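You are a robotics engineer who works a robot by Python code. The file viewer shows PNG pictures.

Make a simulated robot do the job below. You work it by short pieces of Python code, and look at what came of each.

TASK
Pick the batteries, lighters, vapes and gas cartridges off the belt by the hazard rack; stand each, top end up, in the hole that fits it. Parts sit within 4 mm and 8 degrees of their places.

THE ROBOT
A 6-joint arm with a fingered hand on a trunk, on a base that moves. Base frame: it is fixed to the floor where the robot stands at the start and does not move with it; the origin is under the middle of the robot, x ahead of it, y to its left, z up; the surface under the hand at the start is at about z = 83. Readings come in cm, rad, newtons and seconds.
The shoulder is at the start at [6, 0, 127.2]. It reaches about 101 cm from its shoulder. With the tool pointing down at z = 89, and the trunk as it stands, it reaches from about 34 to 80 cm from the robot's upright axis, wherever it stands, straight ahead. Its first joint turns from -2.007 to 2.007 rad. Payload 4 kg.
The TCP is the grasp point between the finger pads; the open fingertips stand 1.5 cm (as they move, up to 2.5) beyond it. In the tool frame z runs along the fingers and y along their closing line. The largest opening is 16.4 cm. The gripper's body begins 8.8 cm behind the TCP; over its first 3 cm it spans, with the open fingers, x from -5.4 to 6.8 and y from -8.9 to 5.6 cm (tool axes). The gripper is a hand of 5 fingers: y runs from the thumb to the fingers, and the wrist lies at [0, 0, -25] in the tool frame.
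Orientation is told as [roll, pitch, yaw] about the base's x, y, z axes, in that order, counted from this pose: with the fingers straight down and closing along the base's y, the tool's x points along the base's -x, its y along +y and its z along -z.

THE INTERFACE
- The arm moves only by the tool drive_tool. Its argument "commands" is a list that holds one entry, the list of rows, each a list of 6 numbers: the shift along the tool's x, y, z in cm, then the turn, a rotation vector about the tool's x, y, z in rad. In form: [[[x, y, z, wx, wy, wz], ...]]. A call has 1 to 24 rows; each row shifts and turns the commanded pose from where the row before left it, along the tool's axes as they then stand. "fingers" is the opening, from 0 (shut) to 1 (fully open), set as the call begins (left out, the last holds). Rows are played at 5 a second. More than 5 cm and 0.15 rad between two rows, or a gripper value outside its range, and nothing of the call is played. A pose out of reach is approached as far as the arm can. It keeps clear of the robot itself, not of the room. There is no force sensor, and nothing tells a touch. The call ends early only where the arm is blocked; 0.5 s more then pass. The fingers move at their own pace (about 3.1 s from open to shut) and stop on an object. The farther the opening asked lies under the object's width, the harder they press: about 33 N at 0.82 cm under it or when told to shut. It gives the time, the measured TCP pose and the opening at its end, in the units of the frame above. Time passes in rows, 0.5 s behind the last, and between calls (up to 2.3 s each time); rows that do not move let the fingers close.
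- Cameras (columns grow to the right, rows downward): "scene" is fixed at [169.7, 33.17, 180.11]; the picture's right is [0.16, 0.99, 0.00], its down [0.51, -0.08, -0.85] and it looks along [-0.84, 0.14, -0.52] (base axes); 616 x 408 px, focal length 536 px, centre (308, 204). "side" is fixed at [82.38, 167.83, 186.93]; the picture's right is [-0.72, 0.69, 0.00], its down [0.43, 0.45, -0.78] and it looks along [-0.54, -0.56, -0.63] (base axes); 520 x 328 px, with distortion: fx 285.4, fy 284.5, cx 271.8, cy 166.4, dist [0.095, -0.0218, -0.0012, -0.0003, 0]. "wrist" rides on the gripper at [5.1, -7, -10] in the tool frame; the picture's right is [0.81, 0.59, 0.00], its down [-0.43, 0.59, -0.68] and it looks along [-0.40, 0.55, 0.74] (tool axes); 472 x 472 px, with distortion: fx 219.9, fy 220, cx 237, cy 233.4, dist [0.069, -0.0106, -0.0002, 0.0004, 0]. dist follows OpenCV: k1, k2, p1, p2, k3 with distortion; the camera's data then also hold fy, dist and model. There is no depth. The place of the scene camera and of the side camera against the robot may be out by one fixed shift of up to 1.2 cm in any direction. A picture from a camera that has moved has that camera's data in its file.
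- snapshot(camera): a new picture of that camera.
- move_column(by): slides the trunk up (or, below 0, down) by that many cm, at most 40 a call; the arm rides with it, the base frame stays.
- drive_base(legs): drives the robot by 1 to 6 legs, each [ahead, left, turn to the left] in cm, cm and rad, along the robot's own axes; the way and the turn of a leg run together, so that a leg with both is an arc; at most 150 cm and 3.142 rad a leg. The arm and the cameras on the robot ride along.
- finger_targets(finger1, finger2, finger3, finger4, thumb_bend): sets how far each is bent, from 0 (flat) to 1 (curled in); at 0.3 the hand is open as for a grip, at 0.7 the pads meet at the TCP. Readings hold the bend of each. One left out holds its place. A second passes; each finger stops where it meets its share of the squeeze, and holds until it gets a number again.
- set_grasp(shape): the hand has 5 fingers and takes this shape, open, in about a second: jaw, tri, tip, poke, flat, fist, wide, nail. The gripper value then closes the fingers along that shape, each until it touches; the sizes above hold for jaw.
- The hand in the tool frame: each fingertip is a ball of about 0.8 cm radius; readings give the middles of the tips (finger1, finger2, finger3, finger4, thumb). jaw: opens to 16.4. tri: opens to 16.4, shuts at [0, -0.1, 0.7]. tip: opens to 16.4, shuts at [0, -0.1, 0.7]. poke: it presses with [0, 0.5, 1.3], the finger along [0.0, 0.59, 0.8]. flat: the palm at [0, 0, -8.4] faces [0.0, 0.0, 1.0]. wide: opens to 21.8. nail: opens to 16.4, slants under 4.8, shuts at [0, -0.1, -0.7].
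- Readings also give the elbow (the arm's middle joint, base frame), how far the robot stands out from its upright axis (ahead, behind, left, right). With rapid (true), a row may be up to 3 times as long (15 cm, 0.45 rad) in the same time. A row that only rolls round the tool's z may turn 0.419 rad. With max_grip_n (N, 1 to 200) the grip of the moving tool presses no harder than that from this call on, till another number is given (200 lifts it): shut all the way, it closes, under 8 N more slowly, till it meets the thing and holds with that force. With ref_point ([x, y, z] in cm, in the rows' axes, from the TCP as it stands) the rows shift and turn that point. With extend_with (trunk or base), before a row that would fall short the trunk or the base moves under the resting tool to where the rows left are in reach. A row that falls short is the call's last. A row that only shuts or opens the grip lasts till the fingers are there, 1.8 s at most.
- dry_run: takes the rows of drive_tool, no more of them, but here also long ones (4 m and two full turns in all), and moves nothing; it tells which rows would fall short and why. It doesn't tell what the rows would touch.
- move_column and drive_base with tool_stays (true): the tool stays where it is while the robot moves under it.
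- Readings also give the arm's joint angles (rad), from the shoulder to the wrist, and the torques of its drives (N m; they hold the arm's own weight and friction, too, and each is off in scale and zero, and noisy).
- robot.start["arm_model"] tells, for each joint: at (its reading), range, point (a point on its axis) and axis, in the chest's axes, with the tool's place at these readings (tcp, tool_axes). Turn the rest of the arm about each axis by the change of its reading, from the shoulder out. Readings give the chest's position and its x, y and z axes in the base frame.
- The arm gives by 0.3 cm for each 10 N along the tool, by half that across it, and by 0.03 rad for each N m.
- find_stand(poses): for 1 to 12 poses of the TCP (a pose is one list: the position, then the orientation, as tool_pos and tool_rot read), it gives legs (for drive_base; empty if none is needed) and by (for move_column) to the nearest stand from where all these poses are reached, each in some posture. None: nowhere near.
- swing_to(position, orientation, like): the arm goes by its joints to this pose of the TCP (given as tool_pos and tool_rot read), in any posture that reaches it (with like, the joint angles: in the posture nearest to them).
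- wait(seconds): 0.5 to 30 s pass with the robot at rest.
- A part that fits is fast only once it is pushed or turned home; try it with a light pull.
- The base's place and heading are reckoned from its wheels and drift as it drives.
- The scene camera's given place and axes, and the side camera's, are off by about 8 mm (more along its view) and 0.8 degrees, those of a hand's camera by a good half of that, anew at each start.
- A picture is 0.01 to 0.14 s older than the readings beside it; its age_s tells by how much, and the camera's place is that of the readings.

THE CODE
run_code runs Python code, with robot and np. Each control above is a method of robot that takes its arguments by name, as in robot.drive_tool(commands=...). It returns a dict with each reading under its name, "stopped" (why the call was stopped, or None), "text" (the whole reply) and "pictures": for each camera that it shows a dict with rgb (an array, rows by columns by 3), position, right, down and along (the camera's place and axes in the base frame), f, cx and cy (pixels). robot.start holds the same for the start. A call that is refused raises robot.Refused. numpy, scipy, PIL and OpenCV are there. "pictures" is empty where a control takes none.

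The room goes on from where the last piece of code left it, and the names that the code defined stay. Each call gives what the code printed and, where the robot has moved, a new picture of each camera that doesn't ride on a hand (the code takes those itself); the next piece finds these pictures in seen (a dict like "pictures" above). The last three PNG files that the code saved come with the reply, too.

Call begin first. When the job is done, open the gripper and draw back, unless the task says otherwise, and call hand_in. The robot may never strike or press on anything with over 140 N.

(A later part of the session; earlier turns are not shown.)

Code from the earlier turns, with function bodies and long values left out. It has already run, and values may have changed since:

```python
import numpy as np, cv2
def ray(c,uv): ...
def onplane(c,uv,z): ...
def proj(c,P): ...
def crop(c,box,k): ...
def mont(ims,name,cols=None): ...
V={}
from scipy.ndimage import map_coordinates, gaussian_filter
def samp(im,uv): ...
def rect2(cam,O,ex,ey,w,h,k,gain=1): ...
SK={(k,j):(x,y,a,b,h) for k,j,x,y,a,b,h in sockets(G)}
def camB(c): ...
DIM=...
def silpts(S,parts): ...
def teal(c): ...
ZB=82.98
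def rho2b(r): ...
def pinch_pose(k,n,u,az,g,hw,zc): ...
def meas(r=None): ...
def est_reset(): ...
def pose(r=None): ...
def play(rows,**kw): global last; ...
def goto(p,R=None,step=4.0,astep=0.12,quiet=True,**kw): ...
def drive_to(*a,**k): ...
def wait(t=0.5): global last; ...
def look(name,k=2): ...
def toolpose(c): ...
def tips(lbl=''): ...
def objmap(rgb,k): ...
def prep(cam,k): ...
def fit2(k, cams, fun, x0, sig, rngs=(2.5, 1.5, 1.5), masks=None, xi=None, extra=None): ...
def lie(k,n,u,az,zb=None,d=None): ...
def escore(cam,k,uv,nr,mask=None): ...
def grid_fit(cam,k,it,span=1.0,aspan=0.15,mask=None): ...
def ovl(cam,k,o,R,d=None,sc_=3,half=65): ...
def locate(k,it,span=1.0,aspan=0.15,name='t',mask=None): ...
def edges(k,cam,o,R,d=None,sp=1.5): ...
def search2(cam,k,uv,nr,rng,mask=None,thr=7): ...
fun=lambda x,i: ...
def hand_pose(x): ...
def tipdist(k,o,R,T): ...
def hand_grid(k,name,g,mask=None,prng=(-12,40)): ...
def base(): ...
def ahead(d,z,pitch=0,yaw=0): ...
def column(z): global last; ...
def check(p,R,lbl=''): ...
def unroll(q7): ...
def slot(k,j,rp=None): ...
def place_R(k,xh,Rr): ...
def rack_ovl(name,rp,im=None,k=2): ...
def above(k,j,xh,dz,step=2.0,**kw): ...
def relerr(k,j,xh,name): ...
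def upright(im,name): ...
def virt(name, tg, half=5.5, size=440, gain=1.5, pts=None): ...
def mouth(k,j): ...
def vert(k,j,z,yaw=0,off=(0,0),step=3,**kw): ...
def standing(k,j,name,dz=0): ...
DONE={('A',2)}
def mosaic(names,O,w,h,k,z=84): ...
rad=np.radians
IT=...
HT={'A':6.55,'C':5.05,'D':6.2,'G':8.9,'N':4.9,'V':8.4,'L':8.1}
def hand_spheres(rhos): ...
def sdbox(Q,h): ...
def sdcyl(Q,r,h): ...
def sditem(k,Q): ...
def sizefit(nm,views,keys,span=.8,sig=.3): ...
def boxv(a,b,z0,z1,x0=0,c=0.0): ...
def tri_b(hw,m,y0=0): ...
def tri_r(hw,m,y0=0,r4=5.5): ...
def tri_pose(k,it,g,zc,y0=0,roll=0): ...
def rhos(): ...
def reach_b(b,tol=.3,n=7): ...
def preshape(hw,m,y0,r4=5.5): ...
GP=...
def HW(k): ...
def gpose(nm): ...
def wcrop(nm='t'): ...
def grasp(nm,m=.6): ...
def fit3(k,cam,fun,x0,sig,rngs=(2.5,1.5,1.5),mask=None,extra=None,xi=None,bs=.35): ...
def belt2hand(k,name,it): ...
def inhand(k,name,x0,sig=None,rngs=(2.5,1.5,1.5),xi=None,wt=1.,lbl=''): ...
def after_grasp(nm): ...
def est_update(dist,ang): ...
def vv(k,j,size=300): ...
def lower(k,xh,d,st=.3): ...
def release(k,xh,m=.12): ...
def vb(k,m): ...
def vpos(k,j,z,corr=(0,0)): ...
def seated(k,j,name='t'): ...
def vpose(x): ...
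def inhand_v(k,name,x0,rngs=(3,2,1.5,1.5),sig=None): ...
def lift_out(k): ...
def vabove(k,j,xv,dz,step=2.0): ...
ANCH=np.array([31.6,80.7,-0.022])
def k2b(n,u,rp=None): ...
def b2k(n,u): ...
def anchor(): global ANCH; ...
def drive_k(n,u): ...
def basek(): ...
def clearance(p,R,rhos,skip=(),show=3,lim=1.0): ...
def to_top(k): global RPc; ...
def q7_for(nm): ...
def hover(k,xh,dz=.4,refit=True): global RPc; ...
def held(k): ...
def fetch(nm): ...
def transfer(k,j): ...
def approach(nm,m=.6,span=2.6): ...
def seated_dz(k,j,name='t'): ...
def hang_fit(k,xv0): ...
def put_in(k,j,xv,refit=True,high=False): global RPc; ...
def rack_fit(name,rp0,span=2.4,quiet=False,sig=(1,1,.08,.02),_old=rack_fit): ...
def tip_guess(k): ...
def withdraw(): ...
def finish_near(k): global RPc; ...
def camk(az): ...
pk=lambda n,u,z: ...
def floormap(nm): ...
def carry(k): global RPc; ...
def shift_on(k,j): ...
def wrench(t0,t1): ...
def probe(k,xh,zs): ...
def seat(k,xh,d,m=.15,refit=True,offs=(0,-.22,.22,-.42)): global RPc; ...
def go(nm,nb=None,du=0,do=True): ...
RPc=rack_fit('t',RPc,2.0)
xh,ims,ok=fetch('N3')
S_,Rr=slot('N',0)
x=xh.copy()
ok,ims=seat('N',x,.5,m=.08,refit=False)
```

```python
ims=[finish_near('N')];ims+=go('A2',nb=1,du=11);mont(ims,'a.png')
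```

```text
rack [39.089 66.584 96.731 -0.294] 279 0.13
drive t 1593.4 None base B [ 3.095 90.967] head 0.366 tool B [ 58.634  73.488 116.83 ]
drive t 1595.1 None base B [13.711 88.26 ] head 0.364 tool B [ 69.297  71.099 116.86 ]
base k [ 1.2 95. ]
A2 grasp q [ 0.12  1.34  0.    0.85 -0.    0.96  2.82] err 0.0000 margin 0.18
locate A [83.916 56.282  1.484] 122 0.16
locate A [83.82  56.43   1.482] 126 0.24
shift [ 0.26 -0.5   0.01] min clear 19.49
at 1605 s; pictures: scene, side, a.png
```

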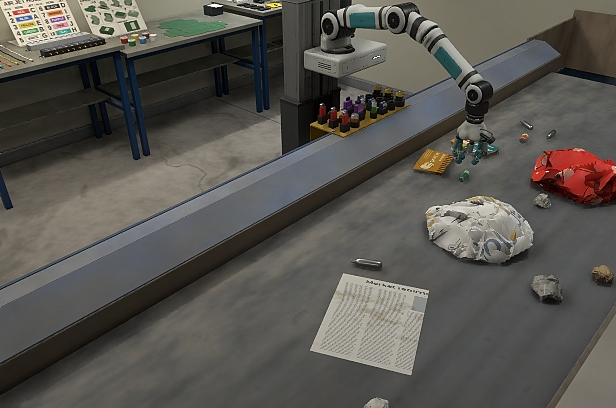

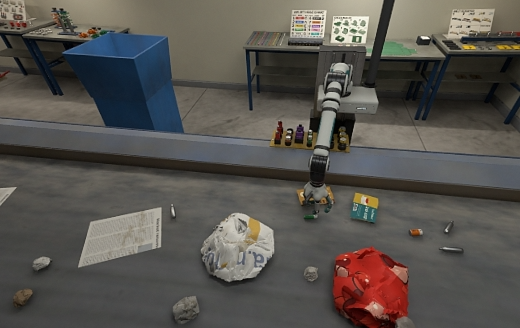

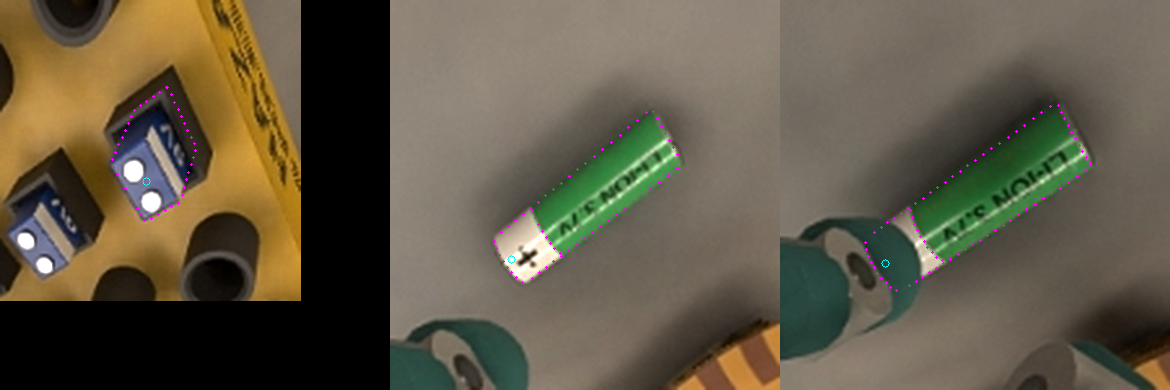

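```python
GP['A']['zc']=.92
xh,ims,ok=fetch('A2');mont(ims[1:],'a.png')
```

```text
locate A [83.912 56.326  1.495] 148 0.41
fing t 1610.2 None rho [-2.16  1.89  1.72  5.53  1.46] z [-4.72  0.75  0.81  0.56  0.74] [1.0, 0.65, 0.65, 0.47, 0.67]
 t 1610.8 rho [-2.16  1.71  1.72  5.53  1.46] z [-4.72  0.81  0.81  0.56  0.74] tq [-0.9, -24.64, -0.51, -6.4, 0.22, 0.06, -0.11]
 t 1613.0 rho [-2.16  1.71  1.76  5.53  1.53] z [-4.72  0.69  0.64  0.56  0.73] tq [0.56, -25.82, -0.47, -7.53, -0.17, 0.1, -0.14]
locate A [83.957 56.336  1.49 ] 158 0.29
onbelt [ 4.3  -0.01  0.7 ] [ 0.3 -0.   0. ]
inhand  [ 4.25 -0.09  0.84] deg [-0.1  4.   0. ] 122 0.15 b0.12 tipd [0.54 0.62 0.55]
held width 1.67 (item 1.81)
drive t 1618.0 None base B [ 5.387 90.566] head 0.368 tool B [ 71.951  62.159 113.85 ]
drive t 1627.1 None base B [ 1.331 77.538] head 0.374 tool B [ 83.118  53.13  114.02 ]
drive t 1630.3 None base B [-44.885  91.329] head 0.375 tool B [ 37.01   66.264 114.15 ]
 t 1630.3 rho [-2.16  1.71  1.76  5.53  1.53] z [-4.72  0.69  0.64  0.56  0.73] tq [0.3, -22.34, -0.51, -8.77, -0.18, -1.12, -0.1]
rack [38.746 65.796 96.756 -0.304] 246 0.13
rack [38.749 65.875 96.732 -0.303] 149 0.17
inhand upright [ 4.29 -0.07  0.95] deg [-0.8  3.1  0. ] 169 0.22 b0.15 tipd [0.48 0.52 0.61]
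ik  [-0.01  1.02  0.    1.77  0.02 -1.16 -1.56] err 0.0000 margin 0.25
rack [38.694 65.929 96.608 -0.303] 41 0.15
rack [38.739 65.832 96.567 -0.304] 53 0.13
rack [38.73  65.894 96.512 -0.306] 49 0.14
inhand hover [ 4.33 -0.08  0.89] deg [-0.5  3.2  0. ] 173 0.21 b0.25 tipd [0.51 0.56 0.58]
bottom vs mouth [-0.07 -0.01  0.37] lean deg [-0.  -0.3]
 t 1638.5 rho [-2.16  1.71  1.76  5.53  1.53] z [-4.72  0.69  0.64  0.56  0.73] tq [0.29, -22.26, -0.44, -5.22, -0.18, -2.01, -0.13]
max depth 2.3000000000000007 1.35
at 1638 s; pictures: scene, side, a.png
```

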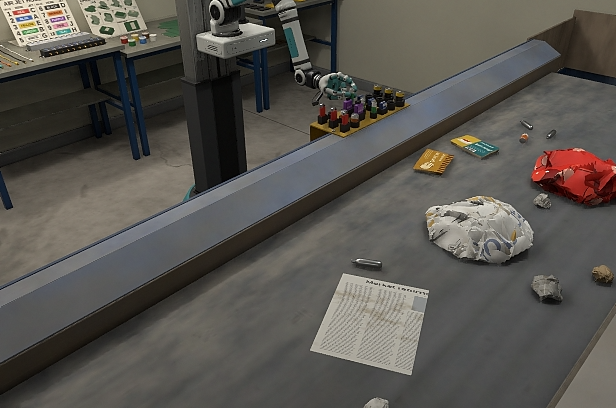

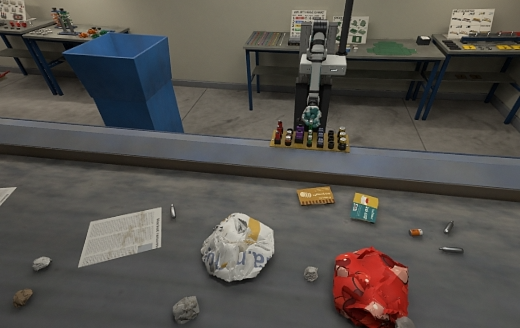

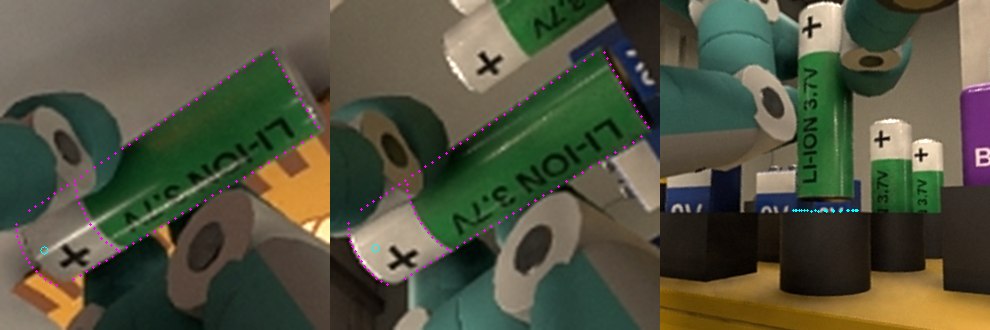

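```python
ok,ims=seat('A',xh,1.8,m=.25)
if ok: ims=ims[1:]+[finish_near('A')];ims+=go('C3',nb=3,du=11)
mont(ims,'a.png')
```

```text
rack [38.73  65.894 96.512 -0.306] 49 0.16
probe ['0.05:0.08', '-0.10:0.23', '-0.25:-0.11', '-0.45:-0.10', '-0.70:-0.06', '-1.00:-0.09', '-1.35:-0.03', '-1.70:0.16', '-1.80:-0.12']
fing t 1648.0 None rho [-2.16  2.37  2.54  5.53  1.91] z [-4.72  0.64  0.63  0.56  0.65] [1.0, 0.63, 0.62, 0.47, 0.64]
rack [38.733 65.867 96.709 -0.301] 293 0.13
drive t 1661.6 None base B [ 17.209 131.702] head 0.344 tool B [ 72.686 114.03  116.99 ]
drive t 1663.4 None base B [ 28.104 129.641] head 0.361 tool B [ 84.03  112.492 116.94 ]
base k [  3.2 139.3]
C3 grasp q [ 0.13  1.34  0.    0.84 -0.    0.97  2.81] err 0.0000 margin 0.19
locate C [98.805 97.006  1.473] 124 0.19
locate C [98.686 97.03   1.477] 142 0.16
shift [ 0.53 -0.07  0.01] min clear 4.72
at 1673 s; pictures: scene, side, a.png
```

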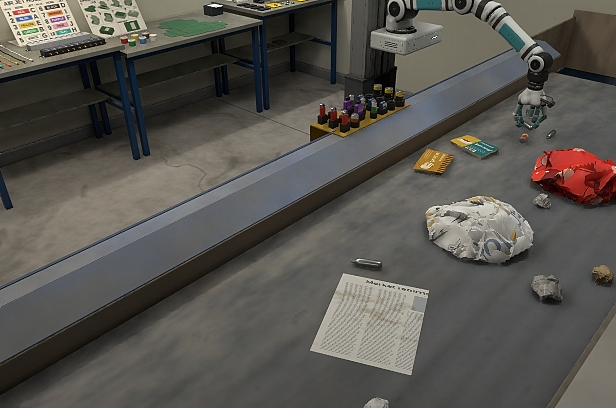

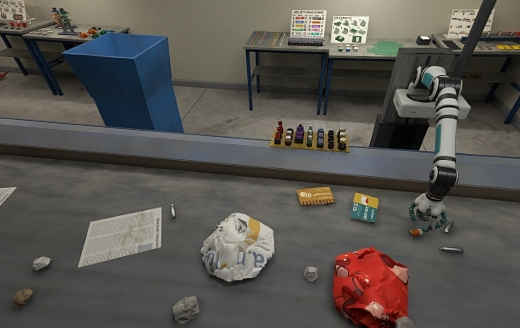

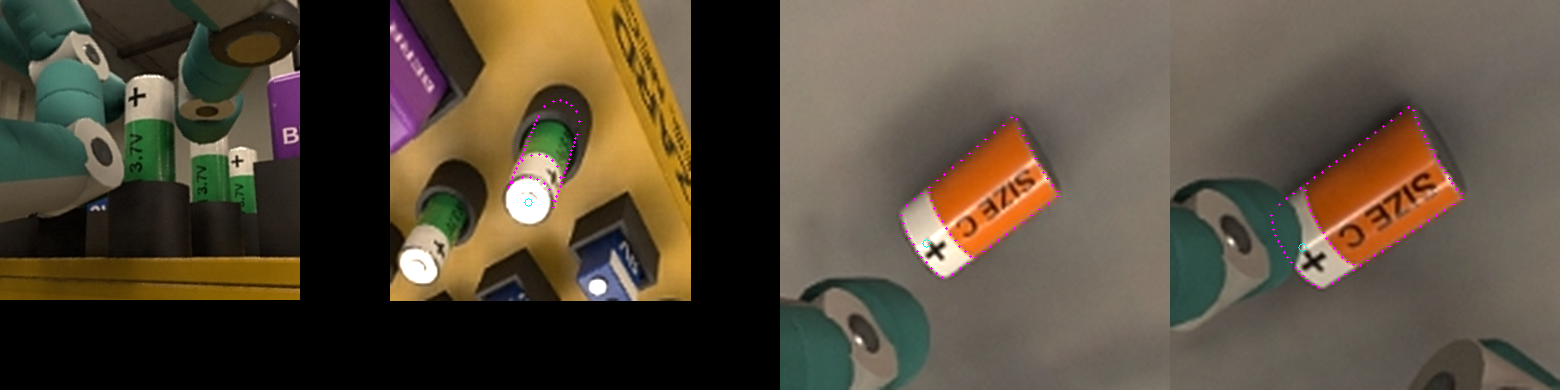

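```python
GP['C']['g']=3.05
xh,ims,ok=fetch('C3');mont(ims[1:],'a.png')
```

```text
locate C [98.877 96.956  1.474] 163 0.19
fing t 1677.4 None rho [-2.16  1.94  1.93  5.53  2.03] z [-4.72  0.66  0.67  0.56  0.66] [1.0, 0.64, 0.64, 0.47, 0.63]
 t 1678.0 rho [-2.16  1.94  1.93  5.53  2.03] z [-4.72  0.66  0.67  0.56  0.66] tq [0.21, -26.2, -0.52, -7.64, -0.14, -0.04, -0.09]
 t 1679.7 rho [-2.16  1.94  1.93  5.53  2.03] z [-4.72  0.66  0.67  0.56  0.66] tq [0.2, -26.1, -0.39, -7.61, -0.14, -0.05, -0.1]
locate C [98.717 96.964  1.492] 171 0.23
onbelt [ 3.07 -0.24  0.62] [-1. -0.  0.]
inhand  [ 3.09 -0.24  0.62] deg [-1.4  0.4  0. ] 159 0.15 b-0.22 tipd [0.49 0.36 0.54]
held width 2.36 (item 2.65)
drive t 1684.6 None base B [ 18.681 132.491] head 0.358 tool B [ 84.328 102.643 114.   ]
drive t 1696.3 None base B [-2.929 64.962] head 0.358 tool B [ 78.233  39.062 113.98 ]
drive t 1699.5 None base B [-48.346  79.22 ] head 0.365 tool B [ 32.705  53.89  114.09 ]
 t 1699.5 rho [-2.16  1.94  1.82  5.53  2.03] z [-4.72  0.66  0.58  0.56  0.66] tq [0.29, -22.56, -0.39, -8.61, -0.14, -1.13, -0.15]
rack [37.701 64.498 96.693 -0.321] 268 0.15
rack [37.708 64.458 96.69  -0.32 ] 123 0.15
inhand upright [ 3.07 -0.21  0.76] deg [-0.4  3.1  0. ] 167 0.23 b-0.11 tipd [0.49 0.44 0.52]
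ik  [-0.01  1.05  0.    1.77  0.03 -1.19 -1.58] err 0.0000 margin 0.22
rack [37.87  64.371 96.618 -0.318] 64 0.22
rack [37.956 64.402 96.551 -0.315] 64 0.28
rack [37.955 64.451 96.613 -0.314] 50 0.28
inhand hover [ 3.09 -0.2   0.75] deg [ 0.4  3.9 -0. ] 179 0.19 b-0.08 tipd [0.51 0.48 0.49]
bottom vs mouth [-0.01  0.01  0.39] lean deg [-0.8 -0.8]
 t 1707.6 rho [-2.16  1.94  1.82  5.53  2.03] z [-4.72  0.66  0.58  0.56  0.66] tq [0.4, -22.25, -0.47, -5.49, -0.21, -2.24, -0.14]
max depth 0.9000000000000001 0.77
at 1708 s; pictures: scene, side, a.png
```

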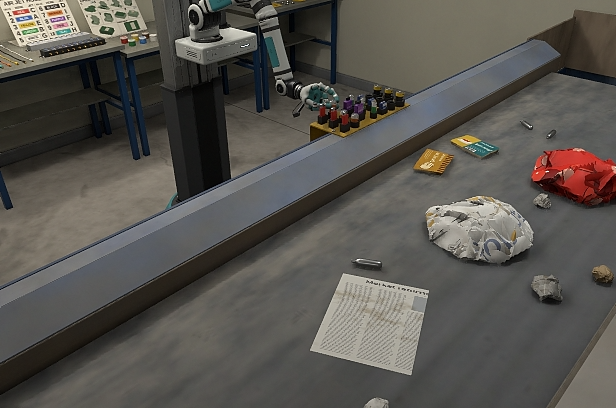

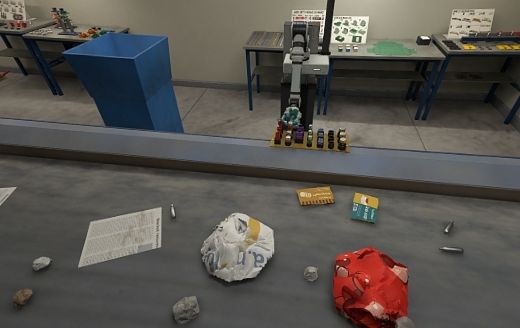

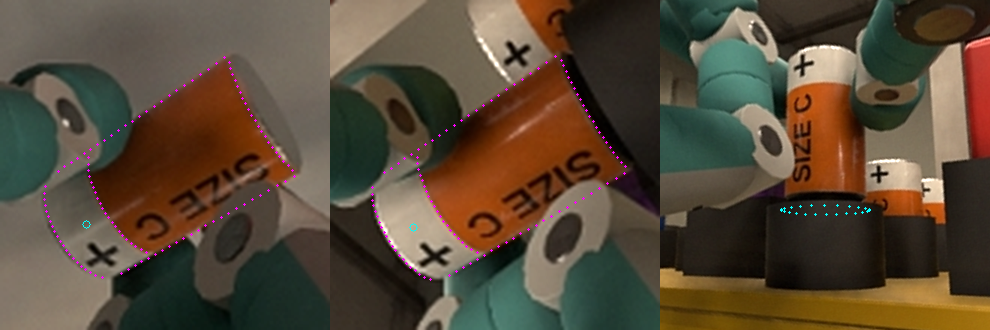

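```python
ok,ims=seat('C',xh,.7,m=.1)
print(ok)
mont(ims,'a.png')
```

```text
rack [37.989 64.454 96.612 -0.314] 49 0.26
probe ['0.05:-0.04', '-0.10:0.11', '-0.25:-0.03', '-0.45:-0.06', '-0.70:0.04']
fing t 1713.6 None rho [-2.16  2.68  2.71  5.53  2.48] z [-4.72  0.52  0.65  0.56  0.67] [1.0, 0.61, 0.61, 0.47, 0.62]
True
at 1714 s; pictures: scene, side, a.png
```

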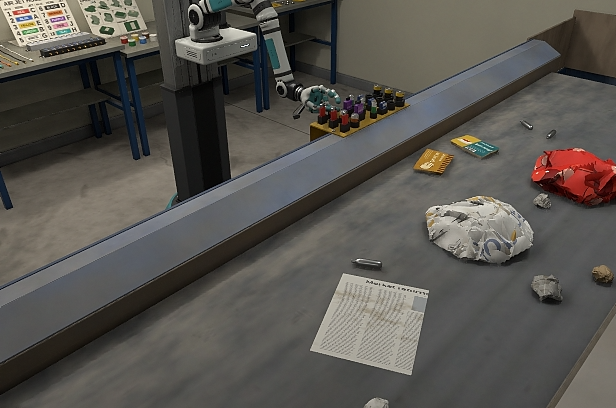

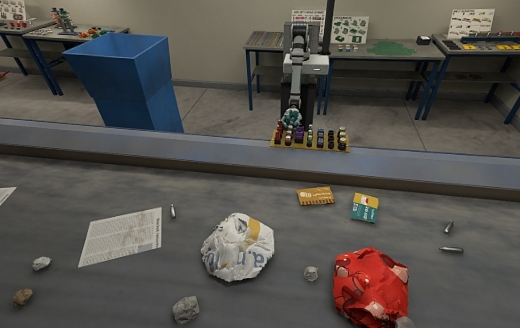

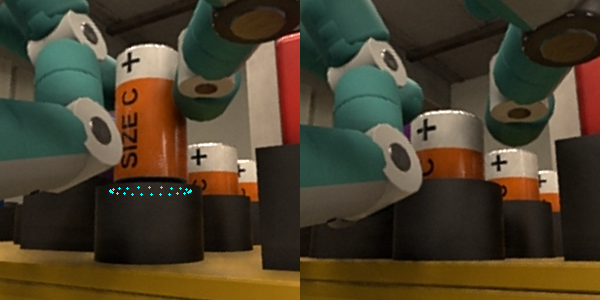

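```python
im=finish_near('C')
print(DONE)
mont([im] if not isinstance(im,list) else im,'a.png')
import inspect
print(IT)
```

```text
rack [37.888 64.473 96.837 -0.319] 272 0.12
{('C', 1), ('D', 0), ('N', 1), ('V', 0), ('L', 1), ('C', 0), ('L', 0), ('N', 0), ('A', 1), ('D', 2), ('A', 0), ('V', 1), ('D', 1), ('N', 2), ('L', 2), ('C', 2), ('A', 2)}
{'G1': [np.float64(70.18155150866525), np.float64(-10.523779110423192), np.float64(-2.9671495044832783)], 'G2': [np.float64(97.62644272836673), np.float64(112.8452653756864), np.float64(2.2862915440196536)], 'G3': [np.float64(108.33411512632705), np.float64(106.65287070012194), np.float64(-1.8152321981670199)]}
at 1721 s; pictures: scene, side, a.png
```

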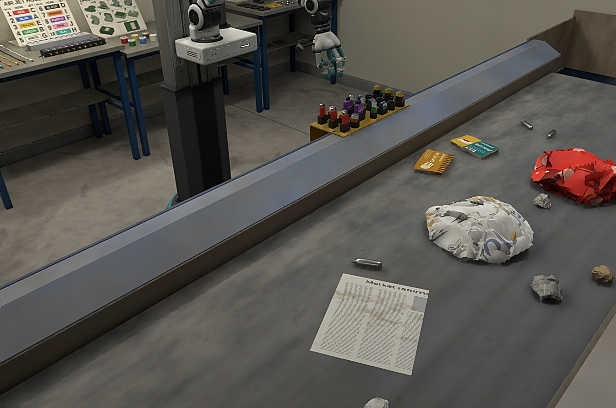

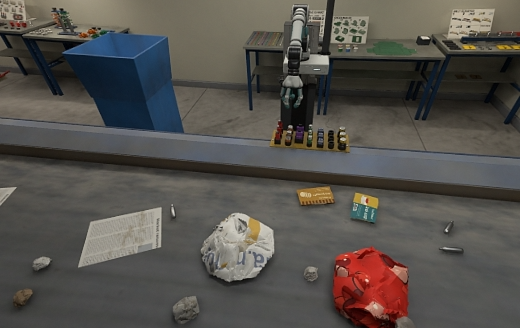

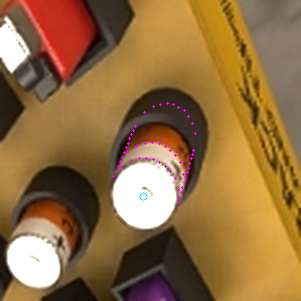

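```python
import types
fs=[n for n,v in globals().items() if isinstance(v,types.FunctionType)]
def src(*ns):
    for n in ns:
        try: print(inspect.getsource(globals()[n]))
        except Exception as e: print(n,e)
print(' '.join(fs))
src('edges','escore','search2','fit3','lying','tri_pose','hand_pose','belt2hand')
```

```text
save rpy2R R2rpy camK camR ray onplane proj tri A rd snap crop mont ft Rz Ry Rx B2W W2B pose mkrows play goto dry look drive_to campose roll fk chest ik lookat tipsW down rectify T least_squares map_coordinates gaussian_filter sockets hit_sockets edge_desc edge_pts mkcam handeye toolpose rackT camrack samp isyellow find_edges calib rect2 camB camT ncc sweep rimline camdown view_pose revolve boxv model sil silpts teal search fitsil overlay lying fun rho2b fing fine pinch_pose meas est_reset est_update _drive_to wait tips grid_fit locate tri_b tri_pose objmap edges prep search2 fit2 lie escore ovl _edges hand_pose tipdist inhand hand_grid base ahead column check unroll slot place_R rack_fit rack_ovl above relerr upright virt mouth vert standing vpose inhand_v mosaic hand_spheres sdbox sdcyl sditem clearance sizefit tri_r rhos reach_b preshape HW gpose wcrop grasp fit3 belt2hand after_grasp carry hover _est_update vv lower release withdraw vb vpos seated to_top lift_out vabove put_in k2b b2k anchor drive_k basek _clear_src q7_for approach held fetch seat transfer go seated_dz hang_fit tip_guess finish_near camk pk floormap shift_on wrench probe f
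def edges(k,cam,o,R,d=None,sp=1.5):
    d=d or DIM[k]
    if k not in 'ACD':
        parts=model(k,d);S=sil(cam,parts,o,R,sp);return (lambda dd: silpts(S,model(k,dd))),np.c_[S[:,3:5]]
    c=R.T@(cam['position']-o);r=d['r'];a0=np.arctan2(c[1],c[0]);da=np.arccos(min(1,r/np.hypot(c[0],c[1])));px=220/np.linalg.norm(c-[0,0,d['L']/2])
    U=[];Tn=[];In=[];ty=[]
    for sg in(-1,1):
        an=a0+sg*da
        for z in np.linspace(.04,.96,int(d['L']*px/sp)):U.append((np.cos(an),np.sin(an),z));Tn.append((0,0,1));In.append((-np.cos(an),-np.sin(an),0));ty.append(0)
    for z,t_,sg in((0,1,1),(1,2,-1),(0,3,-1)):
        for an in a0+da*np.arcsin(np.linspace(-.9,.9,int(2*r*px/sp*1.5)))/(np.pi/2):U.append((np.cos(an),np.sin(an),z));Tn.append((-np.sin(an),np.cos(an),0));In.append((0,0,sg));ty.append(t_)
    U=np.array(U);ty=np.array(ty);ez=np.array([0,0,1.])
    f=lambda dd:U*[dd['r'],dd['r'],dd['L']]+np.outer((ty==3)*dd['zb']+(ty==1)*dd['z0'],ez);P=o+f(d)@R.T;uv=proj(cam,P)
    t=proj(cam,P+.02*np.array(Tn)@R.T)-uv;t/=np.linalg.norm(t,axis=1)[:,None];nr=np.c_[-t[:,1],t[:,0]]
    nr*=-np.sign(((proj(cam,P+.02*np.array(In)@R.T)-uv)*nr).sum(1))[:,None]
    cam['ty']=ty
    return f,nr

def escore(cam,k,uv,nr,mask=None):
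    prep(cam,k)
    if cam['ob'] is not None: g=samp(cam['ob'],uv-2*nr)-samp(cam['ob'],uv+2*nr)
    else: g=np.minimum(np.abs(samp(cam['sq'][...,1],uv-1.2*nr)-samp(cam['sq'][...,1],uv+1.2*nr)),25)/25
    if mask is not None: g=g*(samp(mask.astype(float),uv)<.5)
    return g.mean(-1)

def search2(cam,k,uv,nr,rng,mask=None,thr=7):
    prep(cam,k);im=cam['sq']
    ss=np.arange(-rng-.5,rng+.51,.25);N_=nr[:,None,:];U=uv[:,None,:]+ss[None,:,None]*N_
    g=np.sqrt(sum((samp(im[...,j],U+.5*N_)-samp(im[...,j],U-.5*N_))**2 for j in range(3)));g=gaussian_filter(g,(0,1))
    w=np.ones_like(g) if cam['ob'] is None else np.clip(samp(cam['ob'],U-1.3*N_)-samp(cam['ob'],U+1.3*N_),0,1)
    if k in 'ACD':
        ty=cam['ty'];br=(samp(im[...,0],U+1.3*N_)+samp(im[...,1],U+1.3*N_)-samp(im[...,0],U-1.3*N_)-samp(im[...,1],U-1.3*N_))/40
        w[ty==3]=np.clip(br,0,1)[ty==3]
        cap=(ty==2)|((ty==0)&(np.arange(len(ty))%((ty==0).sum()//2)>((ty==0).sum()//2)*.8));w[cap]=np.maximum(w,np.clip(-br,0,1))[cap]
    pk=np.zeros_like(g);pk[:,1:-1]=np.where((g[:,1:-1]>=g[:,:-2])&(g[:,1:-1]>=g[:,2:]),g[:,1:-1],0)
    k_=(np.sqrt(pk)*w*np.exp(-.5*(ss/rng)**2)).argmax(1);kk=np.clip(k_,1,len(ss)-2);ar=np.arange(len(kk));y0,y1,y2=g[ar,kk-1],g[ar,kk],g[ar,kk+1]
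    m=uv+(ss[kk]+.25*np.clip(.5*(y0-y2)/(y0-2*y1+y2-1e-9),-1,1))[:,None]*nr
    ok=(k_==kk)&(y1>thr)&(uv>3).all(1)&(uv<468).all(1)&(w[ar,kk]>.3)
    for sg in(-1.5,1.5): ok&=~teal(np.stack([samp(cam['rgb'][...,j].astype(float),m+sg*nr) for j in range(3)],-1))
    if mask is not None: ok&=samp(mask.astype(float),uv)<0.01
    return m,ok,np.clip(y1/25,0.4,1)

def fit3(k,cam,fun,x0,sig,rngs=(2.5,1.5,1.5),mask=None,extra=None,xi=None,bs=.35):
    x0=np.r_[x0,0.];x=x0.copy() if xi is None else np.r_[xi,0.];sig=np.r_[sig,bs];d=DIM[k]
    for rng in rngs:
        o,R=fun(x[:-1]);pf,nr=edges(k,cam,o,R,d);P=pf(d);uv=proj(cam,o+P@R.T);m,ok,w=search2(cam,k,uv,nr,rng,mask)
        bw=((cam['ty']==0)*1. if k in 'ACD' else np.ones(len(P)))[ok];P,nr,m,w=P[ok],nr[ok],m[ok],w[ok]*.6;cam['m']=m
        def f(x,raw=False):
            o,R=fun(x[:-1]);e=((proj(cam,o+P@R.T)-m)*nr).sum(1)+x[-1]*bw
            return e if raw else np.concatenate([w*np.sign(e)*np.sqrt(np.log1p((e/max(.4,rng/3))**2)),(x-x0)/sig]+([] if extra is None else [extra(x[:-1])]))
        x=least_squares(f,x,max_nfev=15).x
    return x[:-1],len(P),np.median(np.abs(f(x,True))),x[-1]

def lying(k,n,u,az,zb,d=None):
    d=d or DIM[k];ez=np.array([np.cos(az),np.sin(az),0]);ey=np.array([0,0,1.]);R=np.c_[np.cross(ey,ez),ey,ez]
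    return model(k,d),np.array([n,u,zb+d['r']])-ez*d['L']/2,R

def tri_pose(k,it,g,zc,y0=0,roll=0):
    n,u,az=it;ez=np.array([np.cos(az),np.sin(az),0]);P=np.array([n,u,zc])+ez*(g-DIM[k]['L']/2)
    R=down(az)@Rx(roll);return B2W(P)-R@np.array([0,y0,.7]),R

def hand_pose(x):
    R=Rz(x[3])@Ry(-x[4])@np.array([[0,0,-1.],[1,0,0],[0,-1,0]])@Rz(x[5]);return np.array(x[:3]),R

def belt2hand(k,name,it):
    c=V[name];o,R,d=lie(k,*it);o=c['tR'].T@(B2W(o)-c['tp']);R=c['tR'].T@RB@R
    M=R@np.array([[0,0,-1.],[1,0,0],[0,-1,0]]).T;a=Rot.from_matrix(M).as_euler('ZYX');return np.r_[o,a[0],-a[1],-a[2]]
at 1721 s; pictures: none, as the robot has not moved
```

```python
print([k for k in V])
mont([V[n]['rgb'] for n in ['G2a','bb0','b0']],'a.png')
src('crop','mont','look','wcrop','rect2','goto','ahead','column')
```

```text
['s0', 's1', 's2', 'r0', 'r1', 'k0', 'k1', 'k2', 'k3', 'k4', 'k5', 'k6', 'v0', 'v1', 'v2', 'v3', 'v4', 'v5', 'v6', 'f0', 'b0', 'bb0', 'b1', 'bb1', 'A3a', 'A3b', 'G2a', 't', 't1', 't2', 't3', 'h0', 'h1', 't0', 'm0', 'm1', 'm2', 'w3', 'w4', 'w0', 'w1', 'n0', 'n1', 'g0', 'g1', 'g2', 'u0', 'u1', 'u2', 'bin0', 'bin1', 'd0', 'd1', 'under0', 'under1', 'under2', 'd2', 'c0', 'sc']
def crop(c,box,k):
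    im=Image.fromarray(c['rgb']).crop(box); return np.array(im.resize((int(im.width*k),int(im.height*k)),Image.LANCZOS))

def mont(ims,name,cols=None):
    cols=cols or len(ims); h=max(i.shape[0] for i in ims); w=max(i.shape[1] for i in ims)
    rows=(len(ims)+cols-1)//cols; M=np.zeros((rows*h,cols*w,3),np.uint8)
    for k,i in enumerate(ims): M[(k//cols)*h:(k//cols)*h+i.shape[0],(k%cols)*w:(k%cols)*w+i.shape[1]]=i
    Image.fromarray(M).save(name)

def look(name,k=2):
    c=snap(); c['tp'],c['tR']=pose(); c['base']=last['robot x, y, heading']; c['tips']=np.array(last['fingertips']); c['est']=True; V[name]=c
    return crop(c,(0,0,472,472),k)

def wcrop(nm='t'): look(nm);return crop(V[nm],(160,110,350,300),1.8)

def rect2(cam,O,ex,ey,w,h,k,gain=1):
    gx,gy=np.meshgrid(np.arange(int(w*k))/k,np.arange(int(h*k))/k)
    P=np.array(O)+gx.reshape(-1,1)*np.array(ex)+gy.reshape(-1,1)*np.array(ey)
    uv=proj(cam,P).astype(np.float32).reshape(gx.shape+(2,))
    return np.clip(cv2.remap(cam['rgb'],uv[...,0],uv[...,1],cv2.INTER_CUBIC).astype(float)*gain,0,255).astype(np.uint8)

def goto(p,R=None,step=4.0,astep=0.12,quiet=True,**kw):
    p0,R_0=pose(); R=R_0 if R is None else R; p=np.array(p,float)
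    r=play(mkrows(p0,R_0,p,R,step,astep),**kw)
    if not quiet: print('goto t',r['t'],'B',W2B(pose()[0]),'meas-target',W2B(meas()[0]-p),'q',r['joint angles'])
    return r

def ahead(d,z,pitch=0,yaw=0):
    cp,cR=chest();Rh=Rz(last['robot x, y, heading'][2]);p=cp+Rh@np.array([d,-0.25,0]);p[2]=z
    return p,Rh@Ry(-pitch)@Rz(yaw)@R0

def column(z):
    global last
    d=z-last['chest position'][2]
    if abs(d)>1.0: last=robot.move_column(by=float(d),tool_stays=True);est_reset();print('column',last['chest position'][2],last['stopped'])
at 1721 s; pictures: a.png
```

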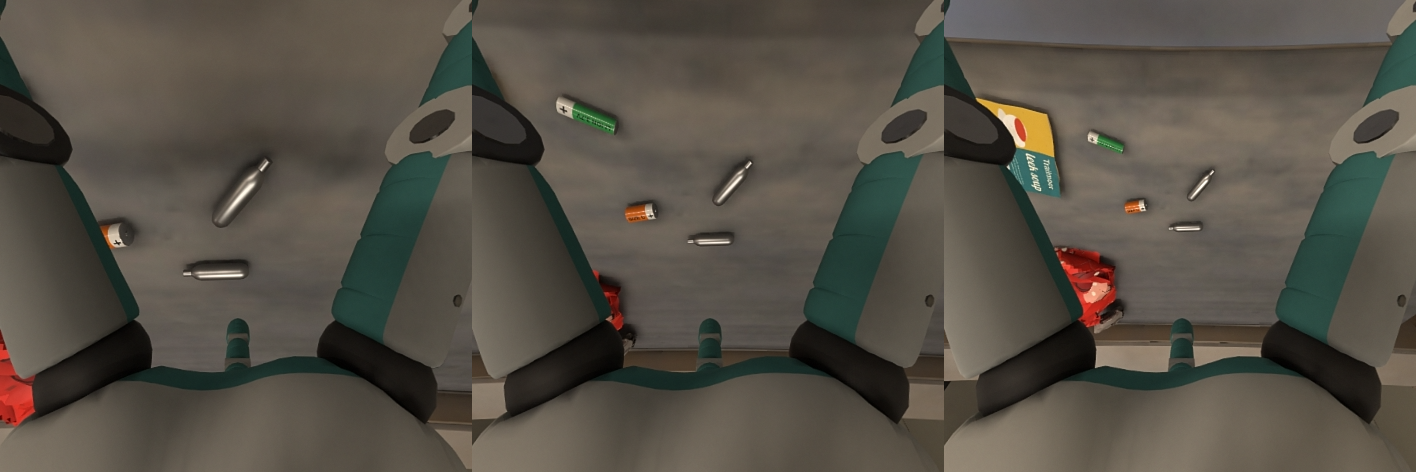

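```python
a=crop(V['G2a'],(170,140,290,295),6)
mont([np.clip(a*1.4,0,255).astype(np.uint8)],'a.png')
print(SK)
```

```text
{('D', 0): (np.float64(-5.625386019767439), np.float64(17.48564761485991), np.float64(2.195444409055465), None, np.float64(2.3728097922767564)), ('D', 1): (np.float64(0.0), np.float64(17.48564761485991), np.float64(2.195444409055465), None, np.float64(2.3728097922767564)), ('D', 2): (np.float64(5.625386019767439), np.float64(17.48564761485991), np.float64(2.195444409055465), None, np.float64(2.3728097922767564)), ('G', 0): (np.float64(-5.625386019767439), np.float64(11.657098409906608), np.float64(1.6387516603337726), None, np.float64(3.1819388109313214)), ('G', 1): (np.float64(0.0), np.float64(11.657098409906608), np.float64(1.6387516603337726), None, np.float64(3.1819388109313214)), ('G', 2): (np.float64(5.625386019767439), np.float64(11.657098409906608), np.float64(1.6387516603337726), None, np.float64(3.1819388109313214)), ('N', 0): (np.float64(-5.625386019767439), np.float64(5.828549204953304), np.float64(1.3472945121110893), np.float64(1.7852266443190505), np.float64(2.3970973521651353)), ('N', 1): (np.float64(0.0), np.float64(5.828549204953304), np.float64(1.3472945121110893), np.float64(1.7852266443190505), np.float64(2.3970973521651353)), ('N', 2): (np.float64(5.625386019767439), np.float64(5.828549204953304), np.float64(1.3472945121110893), np.float64(1.7852266443190505), np.float64(2.3970973521651353)), ('A', 0): (np.float64(-5.625386019767439), np.float64(0.0), np.float64(1.4474239226615668), None, np.float64(2.3676396263684114)), ('A', 1): (np.float64(0.0), np.float64(0.0), np.float64(1.4474239226615668), None, np.float64(2.3676396263684114)), ('A', 2): (np.float64(5.625386019767439), np.float64(0.0), np.float64(1.4474239226615668), None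, np.float64(2.3676396263684114)), ('V', 0): (np.float64(-2.8126930098837195), np.float64(-5.828549204953304), np.float64(1.399222324344972), np.float64(2.3920315003379446), np.float64(3.2001301827675475)), ('V', 1): (np.float64(2.8126930098837195), np.float64(-5.828549204953304), np.float64(1.399222324344972), np.float64(2.3920315003379446), np.float64(3.2001301827675475)), ('C', 0): (np.float64(-5.625386019767439), np.float64(-11.657098409906608), np.float64(1.8435773483442737), None, np.float64(2.3784129004016243)), ('C', 1): (np.float64(0.0), np.float64(-11.657098409906608), np.float64(1.8435773483442737), None, np.float64(2.3784129004016243)), ('C', 2): (np.float64(5.625386019767439), np.float64(-11.657098409906608), np.float64(1.8435773483442737), None, np.float64(2.3784129004016243)), ('L', 0): (np.float64(-5.625386019767439), np.float64(-17.48564761485991), np.float64(1.0933501538216102), np.float64(1.6942130187580995), np.float64(3.2204118203044785)), ('L', 1): (np.float64(0.0), np.float64(-17.48564761485991), np.float64(1.0933501538216102), np.float64(1.6942130187580995), np.float64(3.2204118203044785)), ('L', 2): (np.float64(5.625386019767439), np.float64(-17.48564761485991), np.float64(1.0933501538216102), np.float64(1.6942130187580995), np.float64(3.2204118203044785))}
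at 1721 s; pictures: a.png
```

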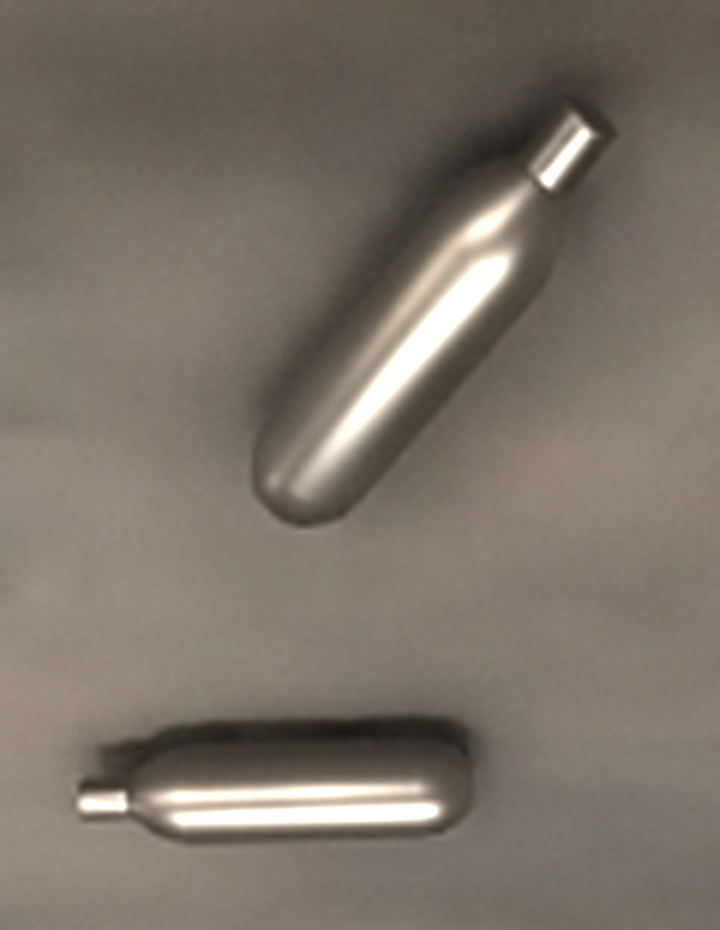

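```python
DIM['G']=dict(r=1.1,L=8.7,s0=6.1,s1=7.55,rn=.46)
from scipy.ndimage import label as cclabel
def g_coarse(cam,it,rad=7.):
    gr=cam['rgb'].astype(float).mean(2);v,u=np.nonzero(gr>175);P=np.array([onplane(cam,(a,b),ZB+1.75) for a,b in zip(u,v)]) if False else None
    k=8;ez=np.array([np.cos(it[2]),np.sin(it[2]),0]);ex=np.array([-ez[1],ez[0],0]);O=np.array([it[0],it[1],ZB+1.6])-rad*ez-rad*.6*ex
    im=rect2(cam,O,ez,ex,2*rad,1.2*rad,k).astype(float);gr=im.mean(2);bg=np.median(gr)
    m=(gr>bg+55)&(np.abs(im[...,0]-im[...,2])<.3*gr)&(im[...,0]>=im[...,1]-5);lb,n=cclabel(cv2.dilate(m.astype(np.uint8),np.ones((7,9))))
    best=None
    for i in range(1,n+1):
        y,x=np.nonzero(m&(lb==i));Q=np.c_[x,y]/k
        if len(Q)<30: continue
        c=Q.mean(0);w,e=np.linalg.eigh(np.cov(Q.T));a=e[:,1]*np.sign(e[0,1]);s=(Q-c)@a;ln=s.max()-s.min();c=c+a*(s.max()-DIM['G']['L']/2)
        sc=abs(ln-8)+.3*np.hypot(c[0]-rad,c[1]-rad*.6)
        if best is None or sc<best[0]: best=(sc,c,a,ln)
    _,c,a,ln=best;P=O+c[0]*ez+c[1]*ex;return np.array([P[0],P[1],it[2]+np.arctan2(a[1],a[0])]),ln
def big(cam,o,R,sc=6,half=48,gain=1.5,k='G',pts=True):
    d=DIM[k];pf,nr=edges(k,cam,o,R,d,4);uv=proj(cam,o+pf(d)@R.T);c=((uv.min(0)+uv.max(0))/2).astype(int);b=(c[0]-half,c[1]-half,c[0]+half,c[1]+half)
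    im=np.clip(255*(crop(cam,b,sc)/255*gain)**.8,0,255).astype(np.uint8);tp=lambda p:tuple(int(round(v)) for v in ((p-b[:2]+.5)*sc-.5))
    if pts:
        for p in uv: cv2.circle(im,tp(p),1,(255,0,255),-1)
    return im
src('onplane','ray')
cam=camB(V['G2a']);ims=[]
def pix2(cam,uv,z):
    K=ray(cam,*uv) if ray.__code__.co_argcount==3 else ray(cam,uv);return cam['position']+K*(z-cam['position'][2])/K[2]
for a,b in (((290,515),(595,118)),((474,790),(78,801))):
    A_=pix2(cam,np.array(a)/6+[170,140],ZB+1.1);B_=pix2(cam,np.array(b)/6+[170,140],ZB+1.1);d=B_-A_;it=[*((A_+B_)/2)[:2],np.arctan2(d[1],d[0])];print(np.round(it,2),np.linalg.norm(d))
    x,ln=g_coarse(cam,np.array(it)+[1,-1,.1]);print(x,ln);ims+=[big(cam,*lie('G',*it)[:2]),big(cam,*lie('G',*x)[:2])]
mont(ims,'a.png',2)
```

```text
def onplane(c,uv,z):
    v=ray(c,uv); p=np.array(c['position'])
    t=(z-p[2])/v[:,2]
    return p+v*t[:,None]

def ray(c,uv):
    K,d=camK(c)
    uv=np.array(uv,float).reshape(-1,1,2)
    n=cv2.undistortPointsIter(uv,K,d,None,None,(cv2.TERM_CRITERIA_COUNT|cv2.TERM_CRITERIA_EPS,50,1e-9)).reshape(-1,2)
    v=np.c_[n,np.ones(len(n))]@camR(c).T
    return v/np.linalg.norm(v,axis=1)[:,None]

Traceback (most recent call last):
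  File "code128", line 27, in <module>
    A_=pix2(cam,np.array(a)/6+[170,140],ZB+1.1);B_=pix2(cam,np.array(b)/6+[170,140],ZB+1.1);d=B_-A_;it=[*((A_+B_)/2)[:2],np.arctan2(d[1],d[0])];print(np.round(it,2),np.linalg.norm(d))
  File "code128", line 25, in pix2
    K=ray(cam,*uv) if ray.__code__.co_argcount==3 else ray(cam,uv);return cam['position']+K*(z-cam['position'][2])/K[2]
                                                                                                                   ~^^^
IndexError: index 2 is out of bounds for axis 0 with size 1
at 1721 s; pictures: none, as the robot has not moved
```

```python
ims=[];GT=[]
for a,b in (((290,515),(595,118)),((474,790),(78,801))):
    A_,B_=onplane(cam,(np.array([a,b])+.5)/6-.5+[170,140],ZB+1.1);d=B_-A_;it=[*((A_+B_)/2)[:2],np.arctan2(d[1],d[0])];print(np.round(it,2),np.linalg.norm(d))
    x,ln=g_coarse(cam,np.array(it)+[1,-1,.1]);print(x,ln);ims+=[big(cam,*lie('G',*it)[:2]),big(cam,*lie('G',*x)[:2])];GT.append(it)
mont(ims,'a.png',2)
```

```text
[ 74.54 143.88   2.56] 8.98483396411528
[ 74.361 143.713   2.559] 7.301053684992377
[ 86.67 140.51  -1.54] 9.012714216158319
[ 86.403 140.62   -1.578] 7.901922093628855
at 1721 s; pictures: a.png
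```

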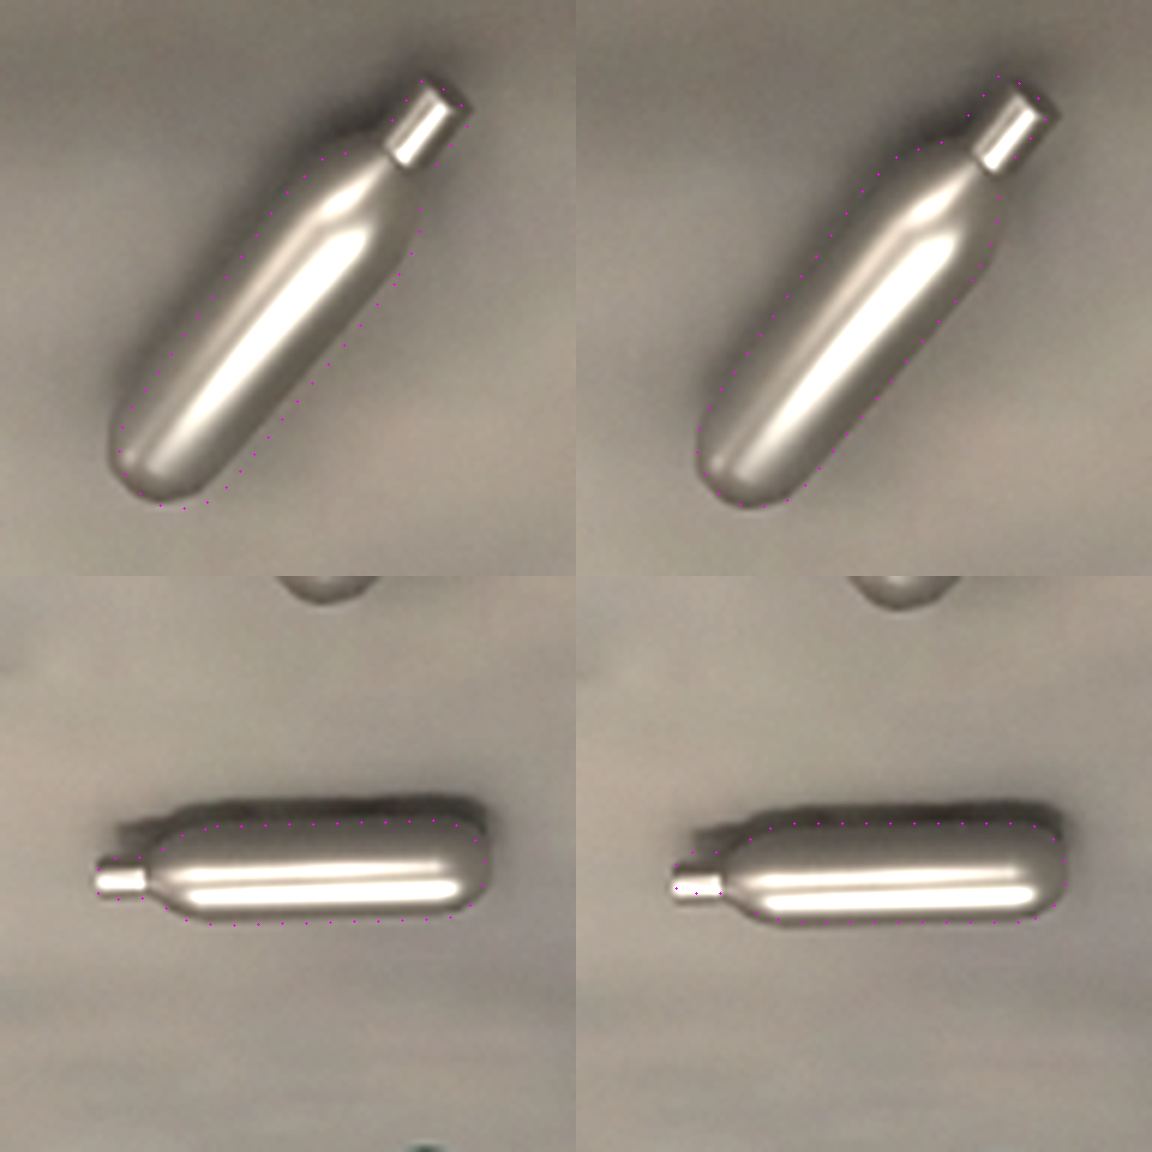

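```python
_search2=search2
GTHR=[150]
def search2(cam,k,uv,nr,rng,mask=None,thr=7):
    if k!='G': return _search2(cam,k,uv,nr,rng,mask,thr)
    prep(cam,k);im=cam['sq'].mean(2);gr=gaussian_filter(cam['rgb'].astype(float).mean(2),.5)
    ss=np.arange(-rng-.5,rng+.51,.25);N_=nr[:,None,:];U=uv[:,None,:]+ss[None,:,None]*N_
    gs=np.stack([samp(cam['sq'][...,j],U+.5*N_)-samp(cam['sq'][...,j],U-.5*N_) for j in range(3)]);gm=gs.mean(0)
    g=gaussian_filter(np.sqrt((gs**2).sum(0)),(0,1))
    ins=np.maximum(samp(gr,U-1.*N_),samp(gr,U-2*N_))
    w=np.where(gm>0,1.,np.clip((GTHR[0]-35-ins)/20,0,1)*.8)*(samp(gr,U+N_)<GTHR[0]+40)
    pk=np.zeros_like(g);pk[:,1:-1]=np.where((g[:,1:-1]>=g[:,:-2])&(g[:,1:-1]>=g[:,2:]),g[:,1:-1],0)
    k_=(np.sqrt(pk)*w*np.exp(-.5*(ss/rng)**2)).argmax(1);kk=np.clip(k_,1,len(ss)-2);ar=np.arange(len(kk));y0,y1,y2=g[ar,kk-1],g[ar,kk],g[ar,kk+1]
    m=uv+(ss[kk]+.25*np.clip(.5*(y0-y2)/(y0-2*y1+y2-1e-9),-1,1))[:,None]*nr
    ok=(k_==kk)&(y1>thr)&(uv>3).all(1)&(uv<468).all(1)&(w[ar,kk]>.3)
    for sg in(-1.5,): ok&=~teal(np.stack([samp(cam['rgb'][...,j].astype(float),m+sg*nr) for j in range(3)],-1))
    if mask is not None: ok&=samp(mask.astype(float),uv)<0.01
    return m,ok,np.clip(y1/25,0.4,1)
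_big=big
def big(cam,o,R,sc=6,half=48,gain=1.5,k='G',pts=True):
    im=_big(cam,o,R,sc,half,gain,k,pts);d=DIM[k];pf,nr=edges(k,cam,o,R,d,4);uv=proj(cam,o+pf(d)@R.T);c=((uv.min(0)+uv.max(0))/2).astype(int);b=np.array([c[0]-half,c[1]-half])
    if pts:
        for p in cam.get('m',[]): cv2.circle(im,tuple(int(round(v)) for v in ((p-b+.5)*sc-.5)),1,(0,255,0),-1)
    return im
DIM['G']=dict(r=1.1,L=8.85,s0=6.25,s1=7.7,rn=.46)
ims=[];keys=['r','L','s0','s1','rn']
for it in GT:
    cam=camB(V['G2a']);x0,ln=g_coarse(cam,np.array(it))
    def fun_(x,i):
        d=dict(DIM['G']);d.update(zip(keys,x[3:]));return lie('G',*x[:3],None,d)
    x,n,e=fit2('G',[cam],fun_,list(x0)+[DIM['G'][q] for q in keys],[1,1,.2,.1,.2,.3,.3,.1],rngs=(2.5,2,1.5,1.5));print(x.round(2),n,e)
    x,n,e=fit2('G',[cam],lambda x,i:lie('G',*x),x0,[1,1,.2],rngs=(2.5,2,1.5,1.5));print(x.round(2),n,e);ims.append(big(cam,*lie('G',*x)[:2]))
mont(ims,'a.png')
```

```text
[ 74.46 143.8    2.52   1.05   8.95   6.34   8.04   0.38] 101 0.15699271434103376
[ 74.39 143.76   2.53] 93 0.11681460017635983
[ 86.53 140.58  -1.52   1.12   8.9    6.26   7.74   0.5 ] 92 0.13928001686120373
[ 86.56 140.56  -1.52] 92 0.18722031988609028
at 1721 s; pictures: a.png
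```

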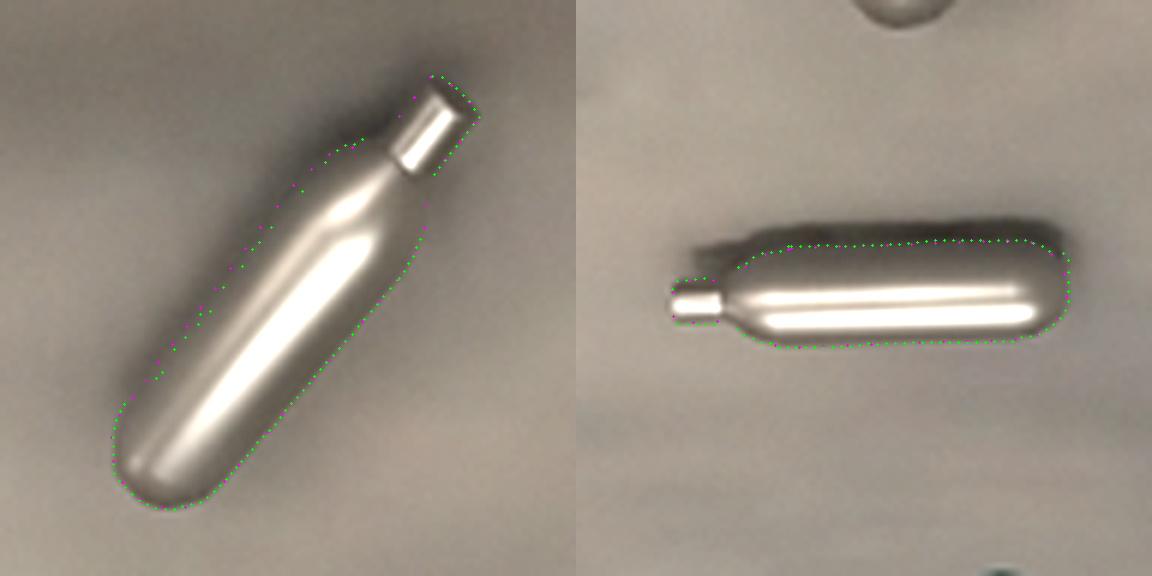

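```python
DIM['G']=dict(r=1.1,L=8.85,s0=6.3,s1=7.75,rn=.47);HT['G']=8.9
_locate=locate
def locate(k,it,span=1.0,aspan=0.15,name='t',mask=None):
    if k!='G': return _locate(k,it,span,aspan,name,mask)
    cam=camB(V[name]);x=np.array(it,float)
    if span>1: x,ln=g_coarse(cam,x);print('coarse',x.round(2),'%.1f'%ln);rngs=(3,2.5,2,1.5,1.5)
    else: rngs=(2.5,2,1.5,1.5)
    x,n,e=fit2(k,[cam],lambda x,i: lie(k,*x),x,[1,1,.2],rngs=rngs);print('locate',k,x,n,'%.2f'%e)
    return x,big(cam,*lie(k,*x)[:2],sc=4,half=62)
GP['G']['r4']=6.2
print({n:(np.round(b2k(*IT[n][:2]),1),np.degrees(IT[n][2]-ANCH[2])) for n in IT},ANCH,RPc,basek())
go('G2',nb=0,do=False)
q7_for('G2');q7_for('G3')
im=look('t',1.5);mont([im],'a.png')
```

```text
{'G1': (array([85. , 19.5]), np.float64(-152.73949285071222)), 'G2': (array([ 73.9, 145.4]), np.float64(148.2605071492878)), 'G3': (array([ 86. , 142.7]), np.float64(-86.73949285071217))} [38.733 65.867 -0.301] [37.888 64.473 96.837 -0.319  0.     0.   ] (np.float64(-55.101165789030844), np.float64(69.27423403044456))
drive t 1727.8 None base B [ 16.666 136.352] head 0.335 tool B [ 71.716 117.602 117.03 ]
drive t 1729.5 None base B [ 26.875 132.641] head 0.353 tool B [ 82.004 114.834 116.89 ]
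base k [  0.5 142.9]
G2 grasp q [-0.01  1.25  0.    1.01 -0.    0.88  2.14] err 0.0000 margin 0.54
G3 grasp q [ 0.03  1.76  0.   -0.   -0.    1.38 -0.08] err 0.1951 margin -0.03
at 1730 s; pictures: scene, side, a.png
```

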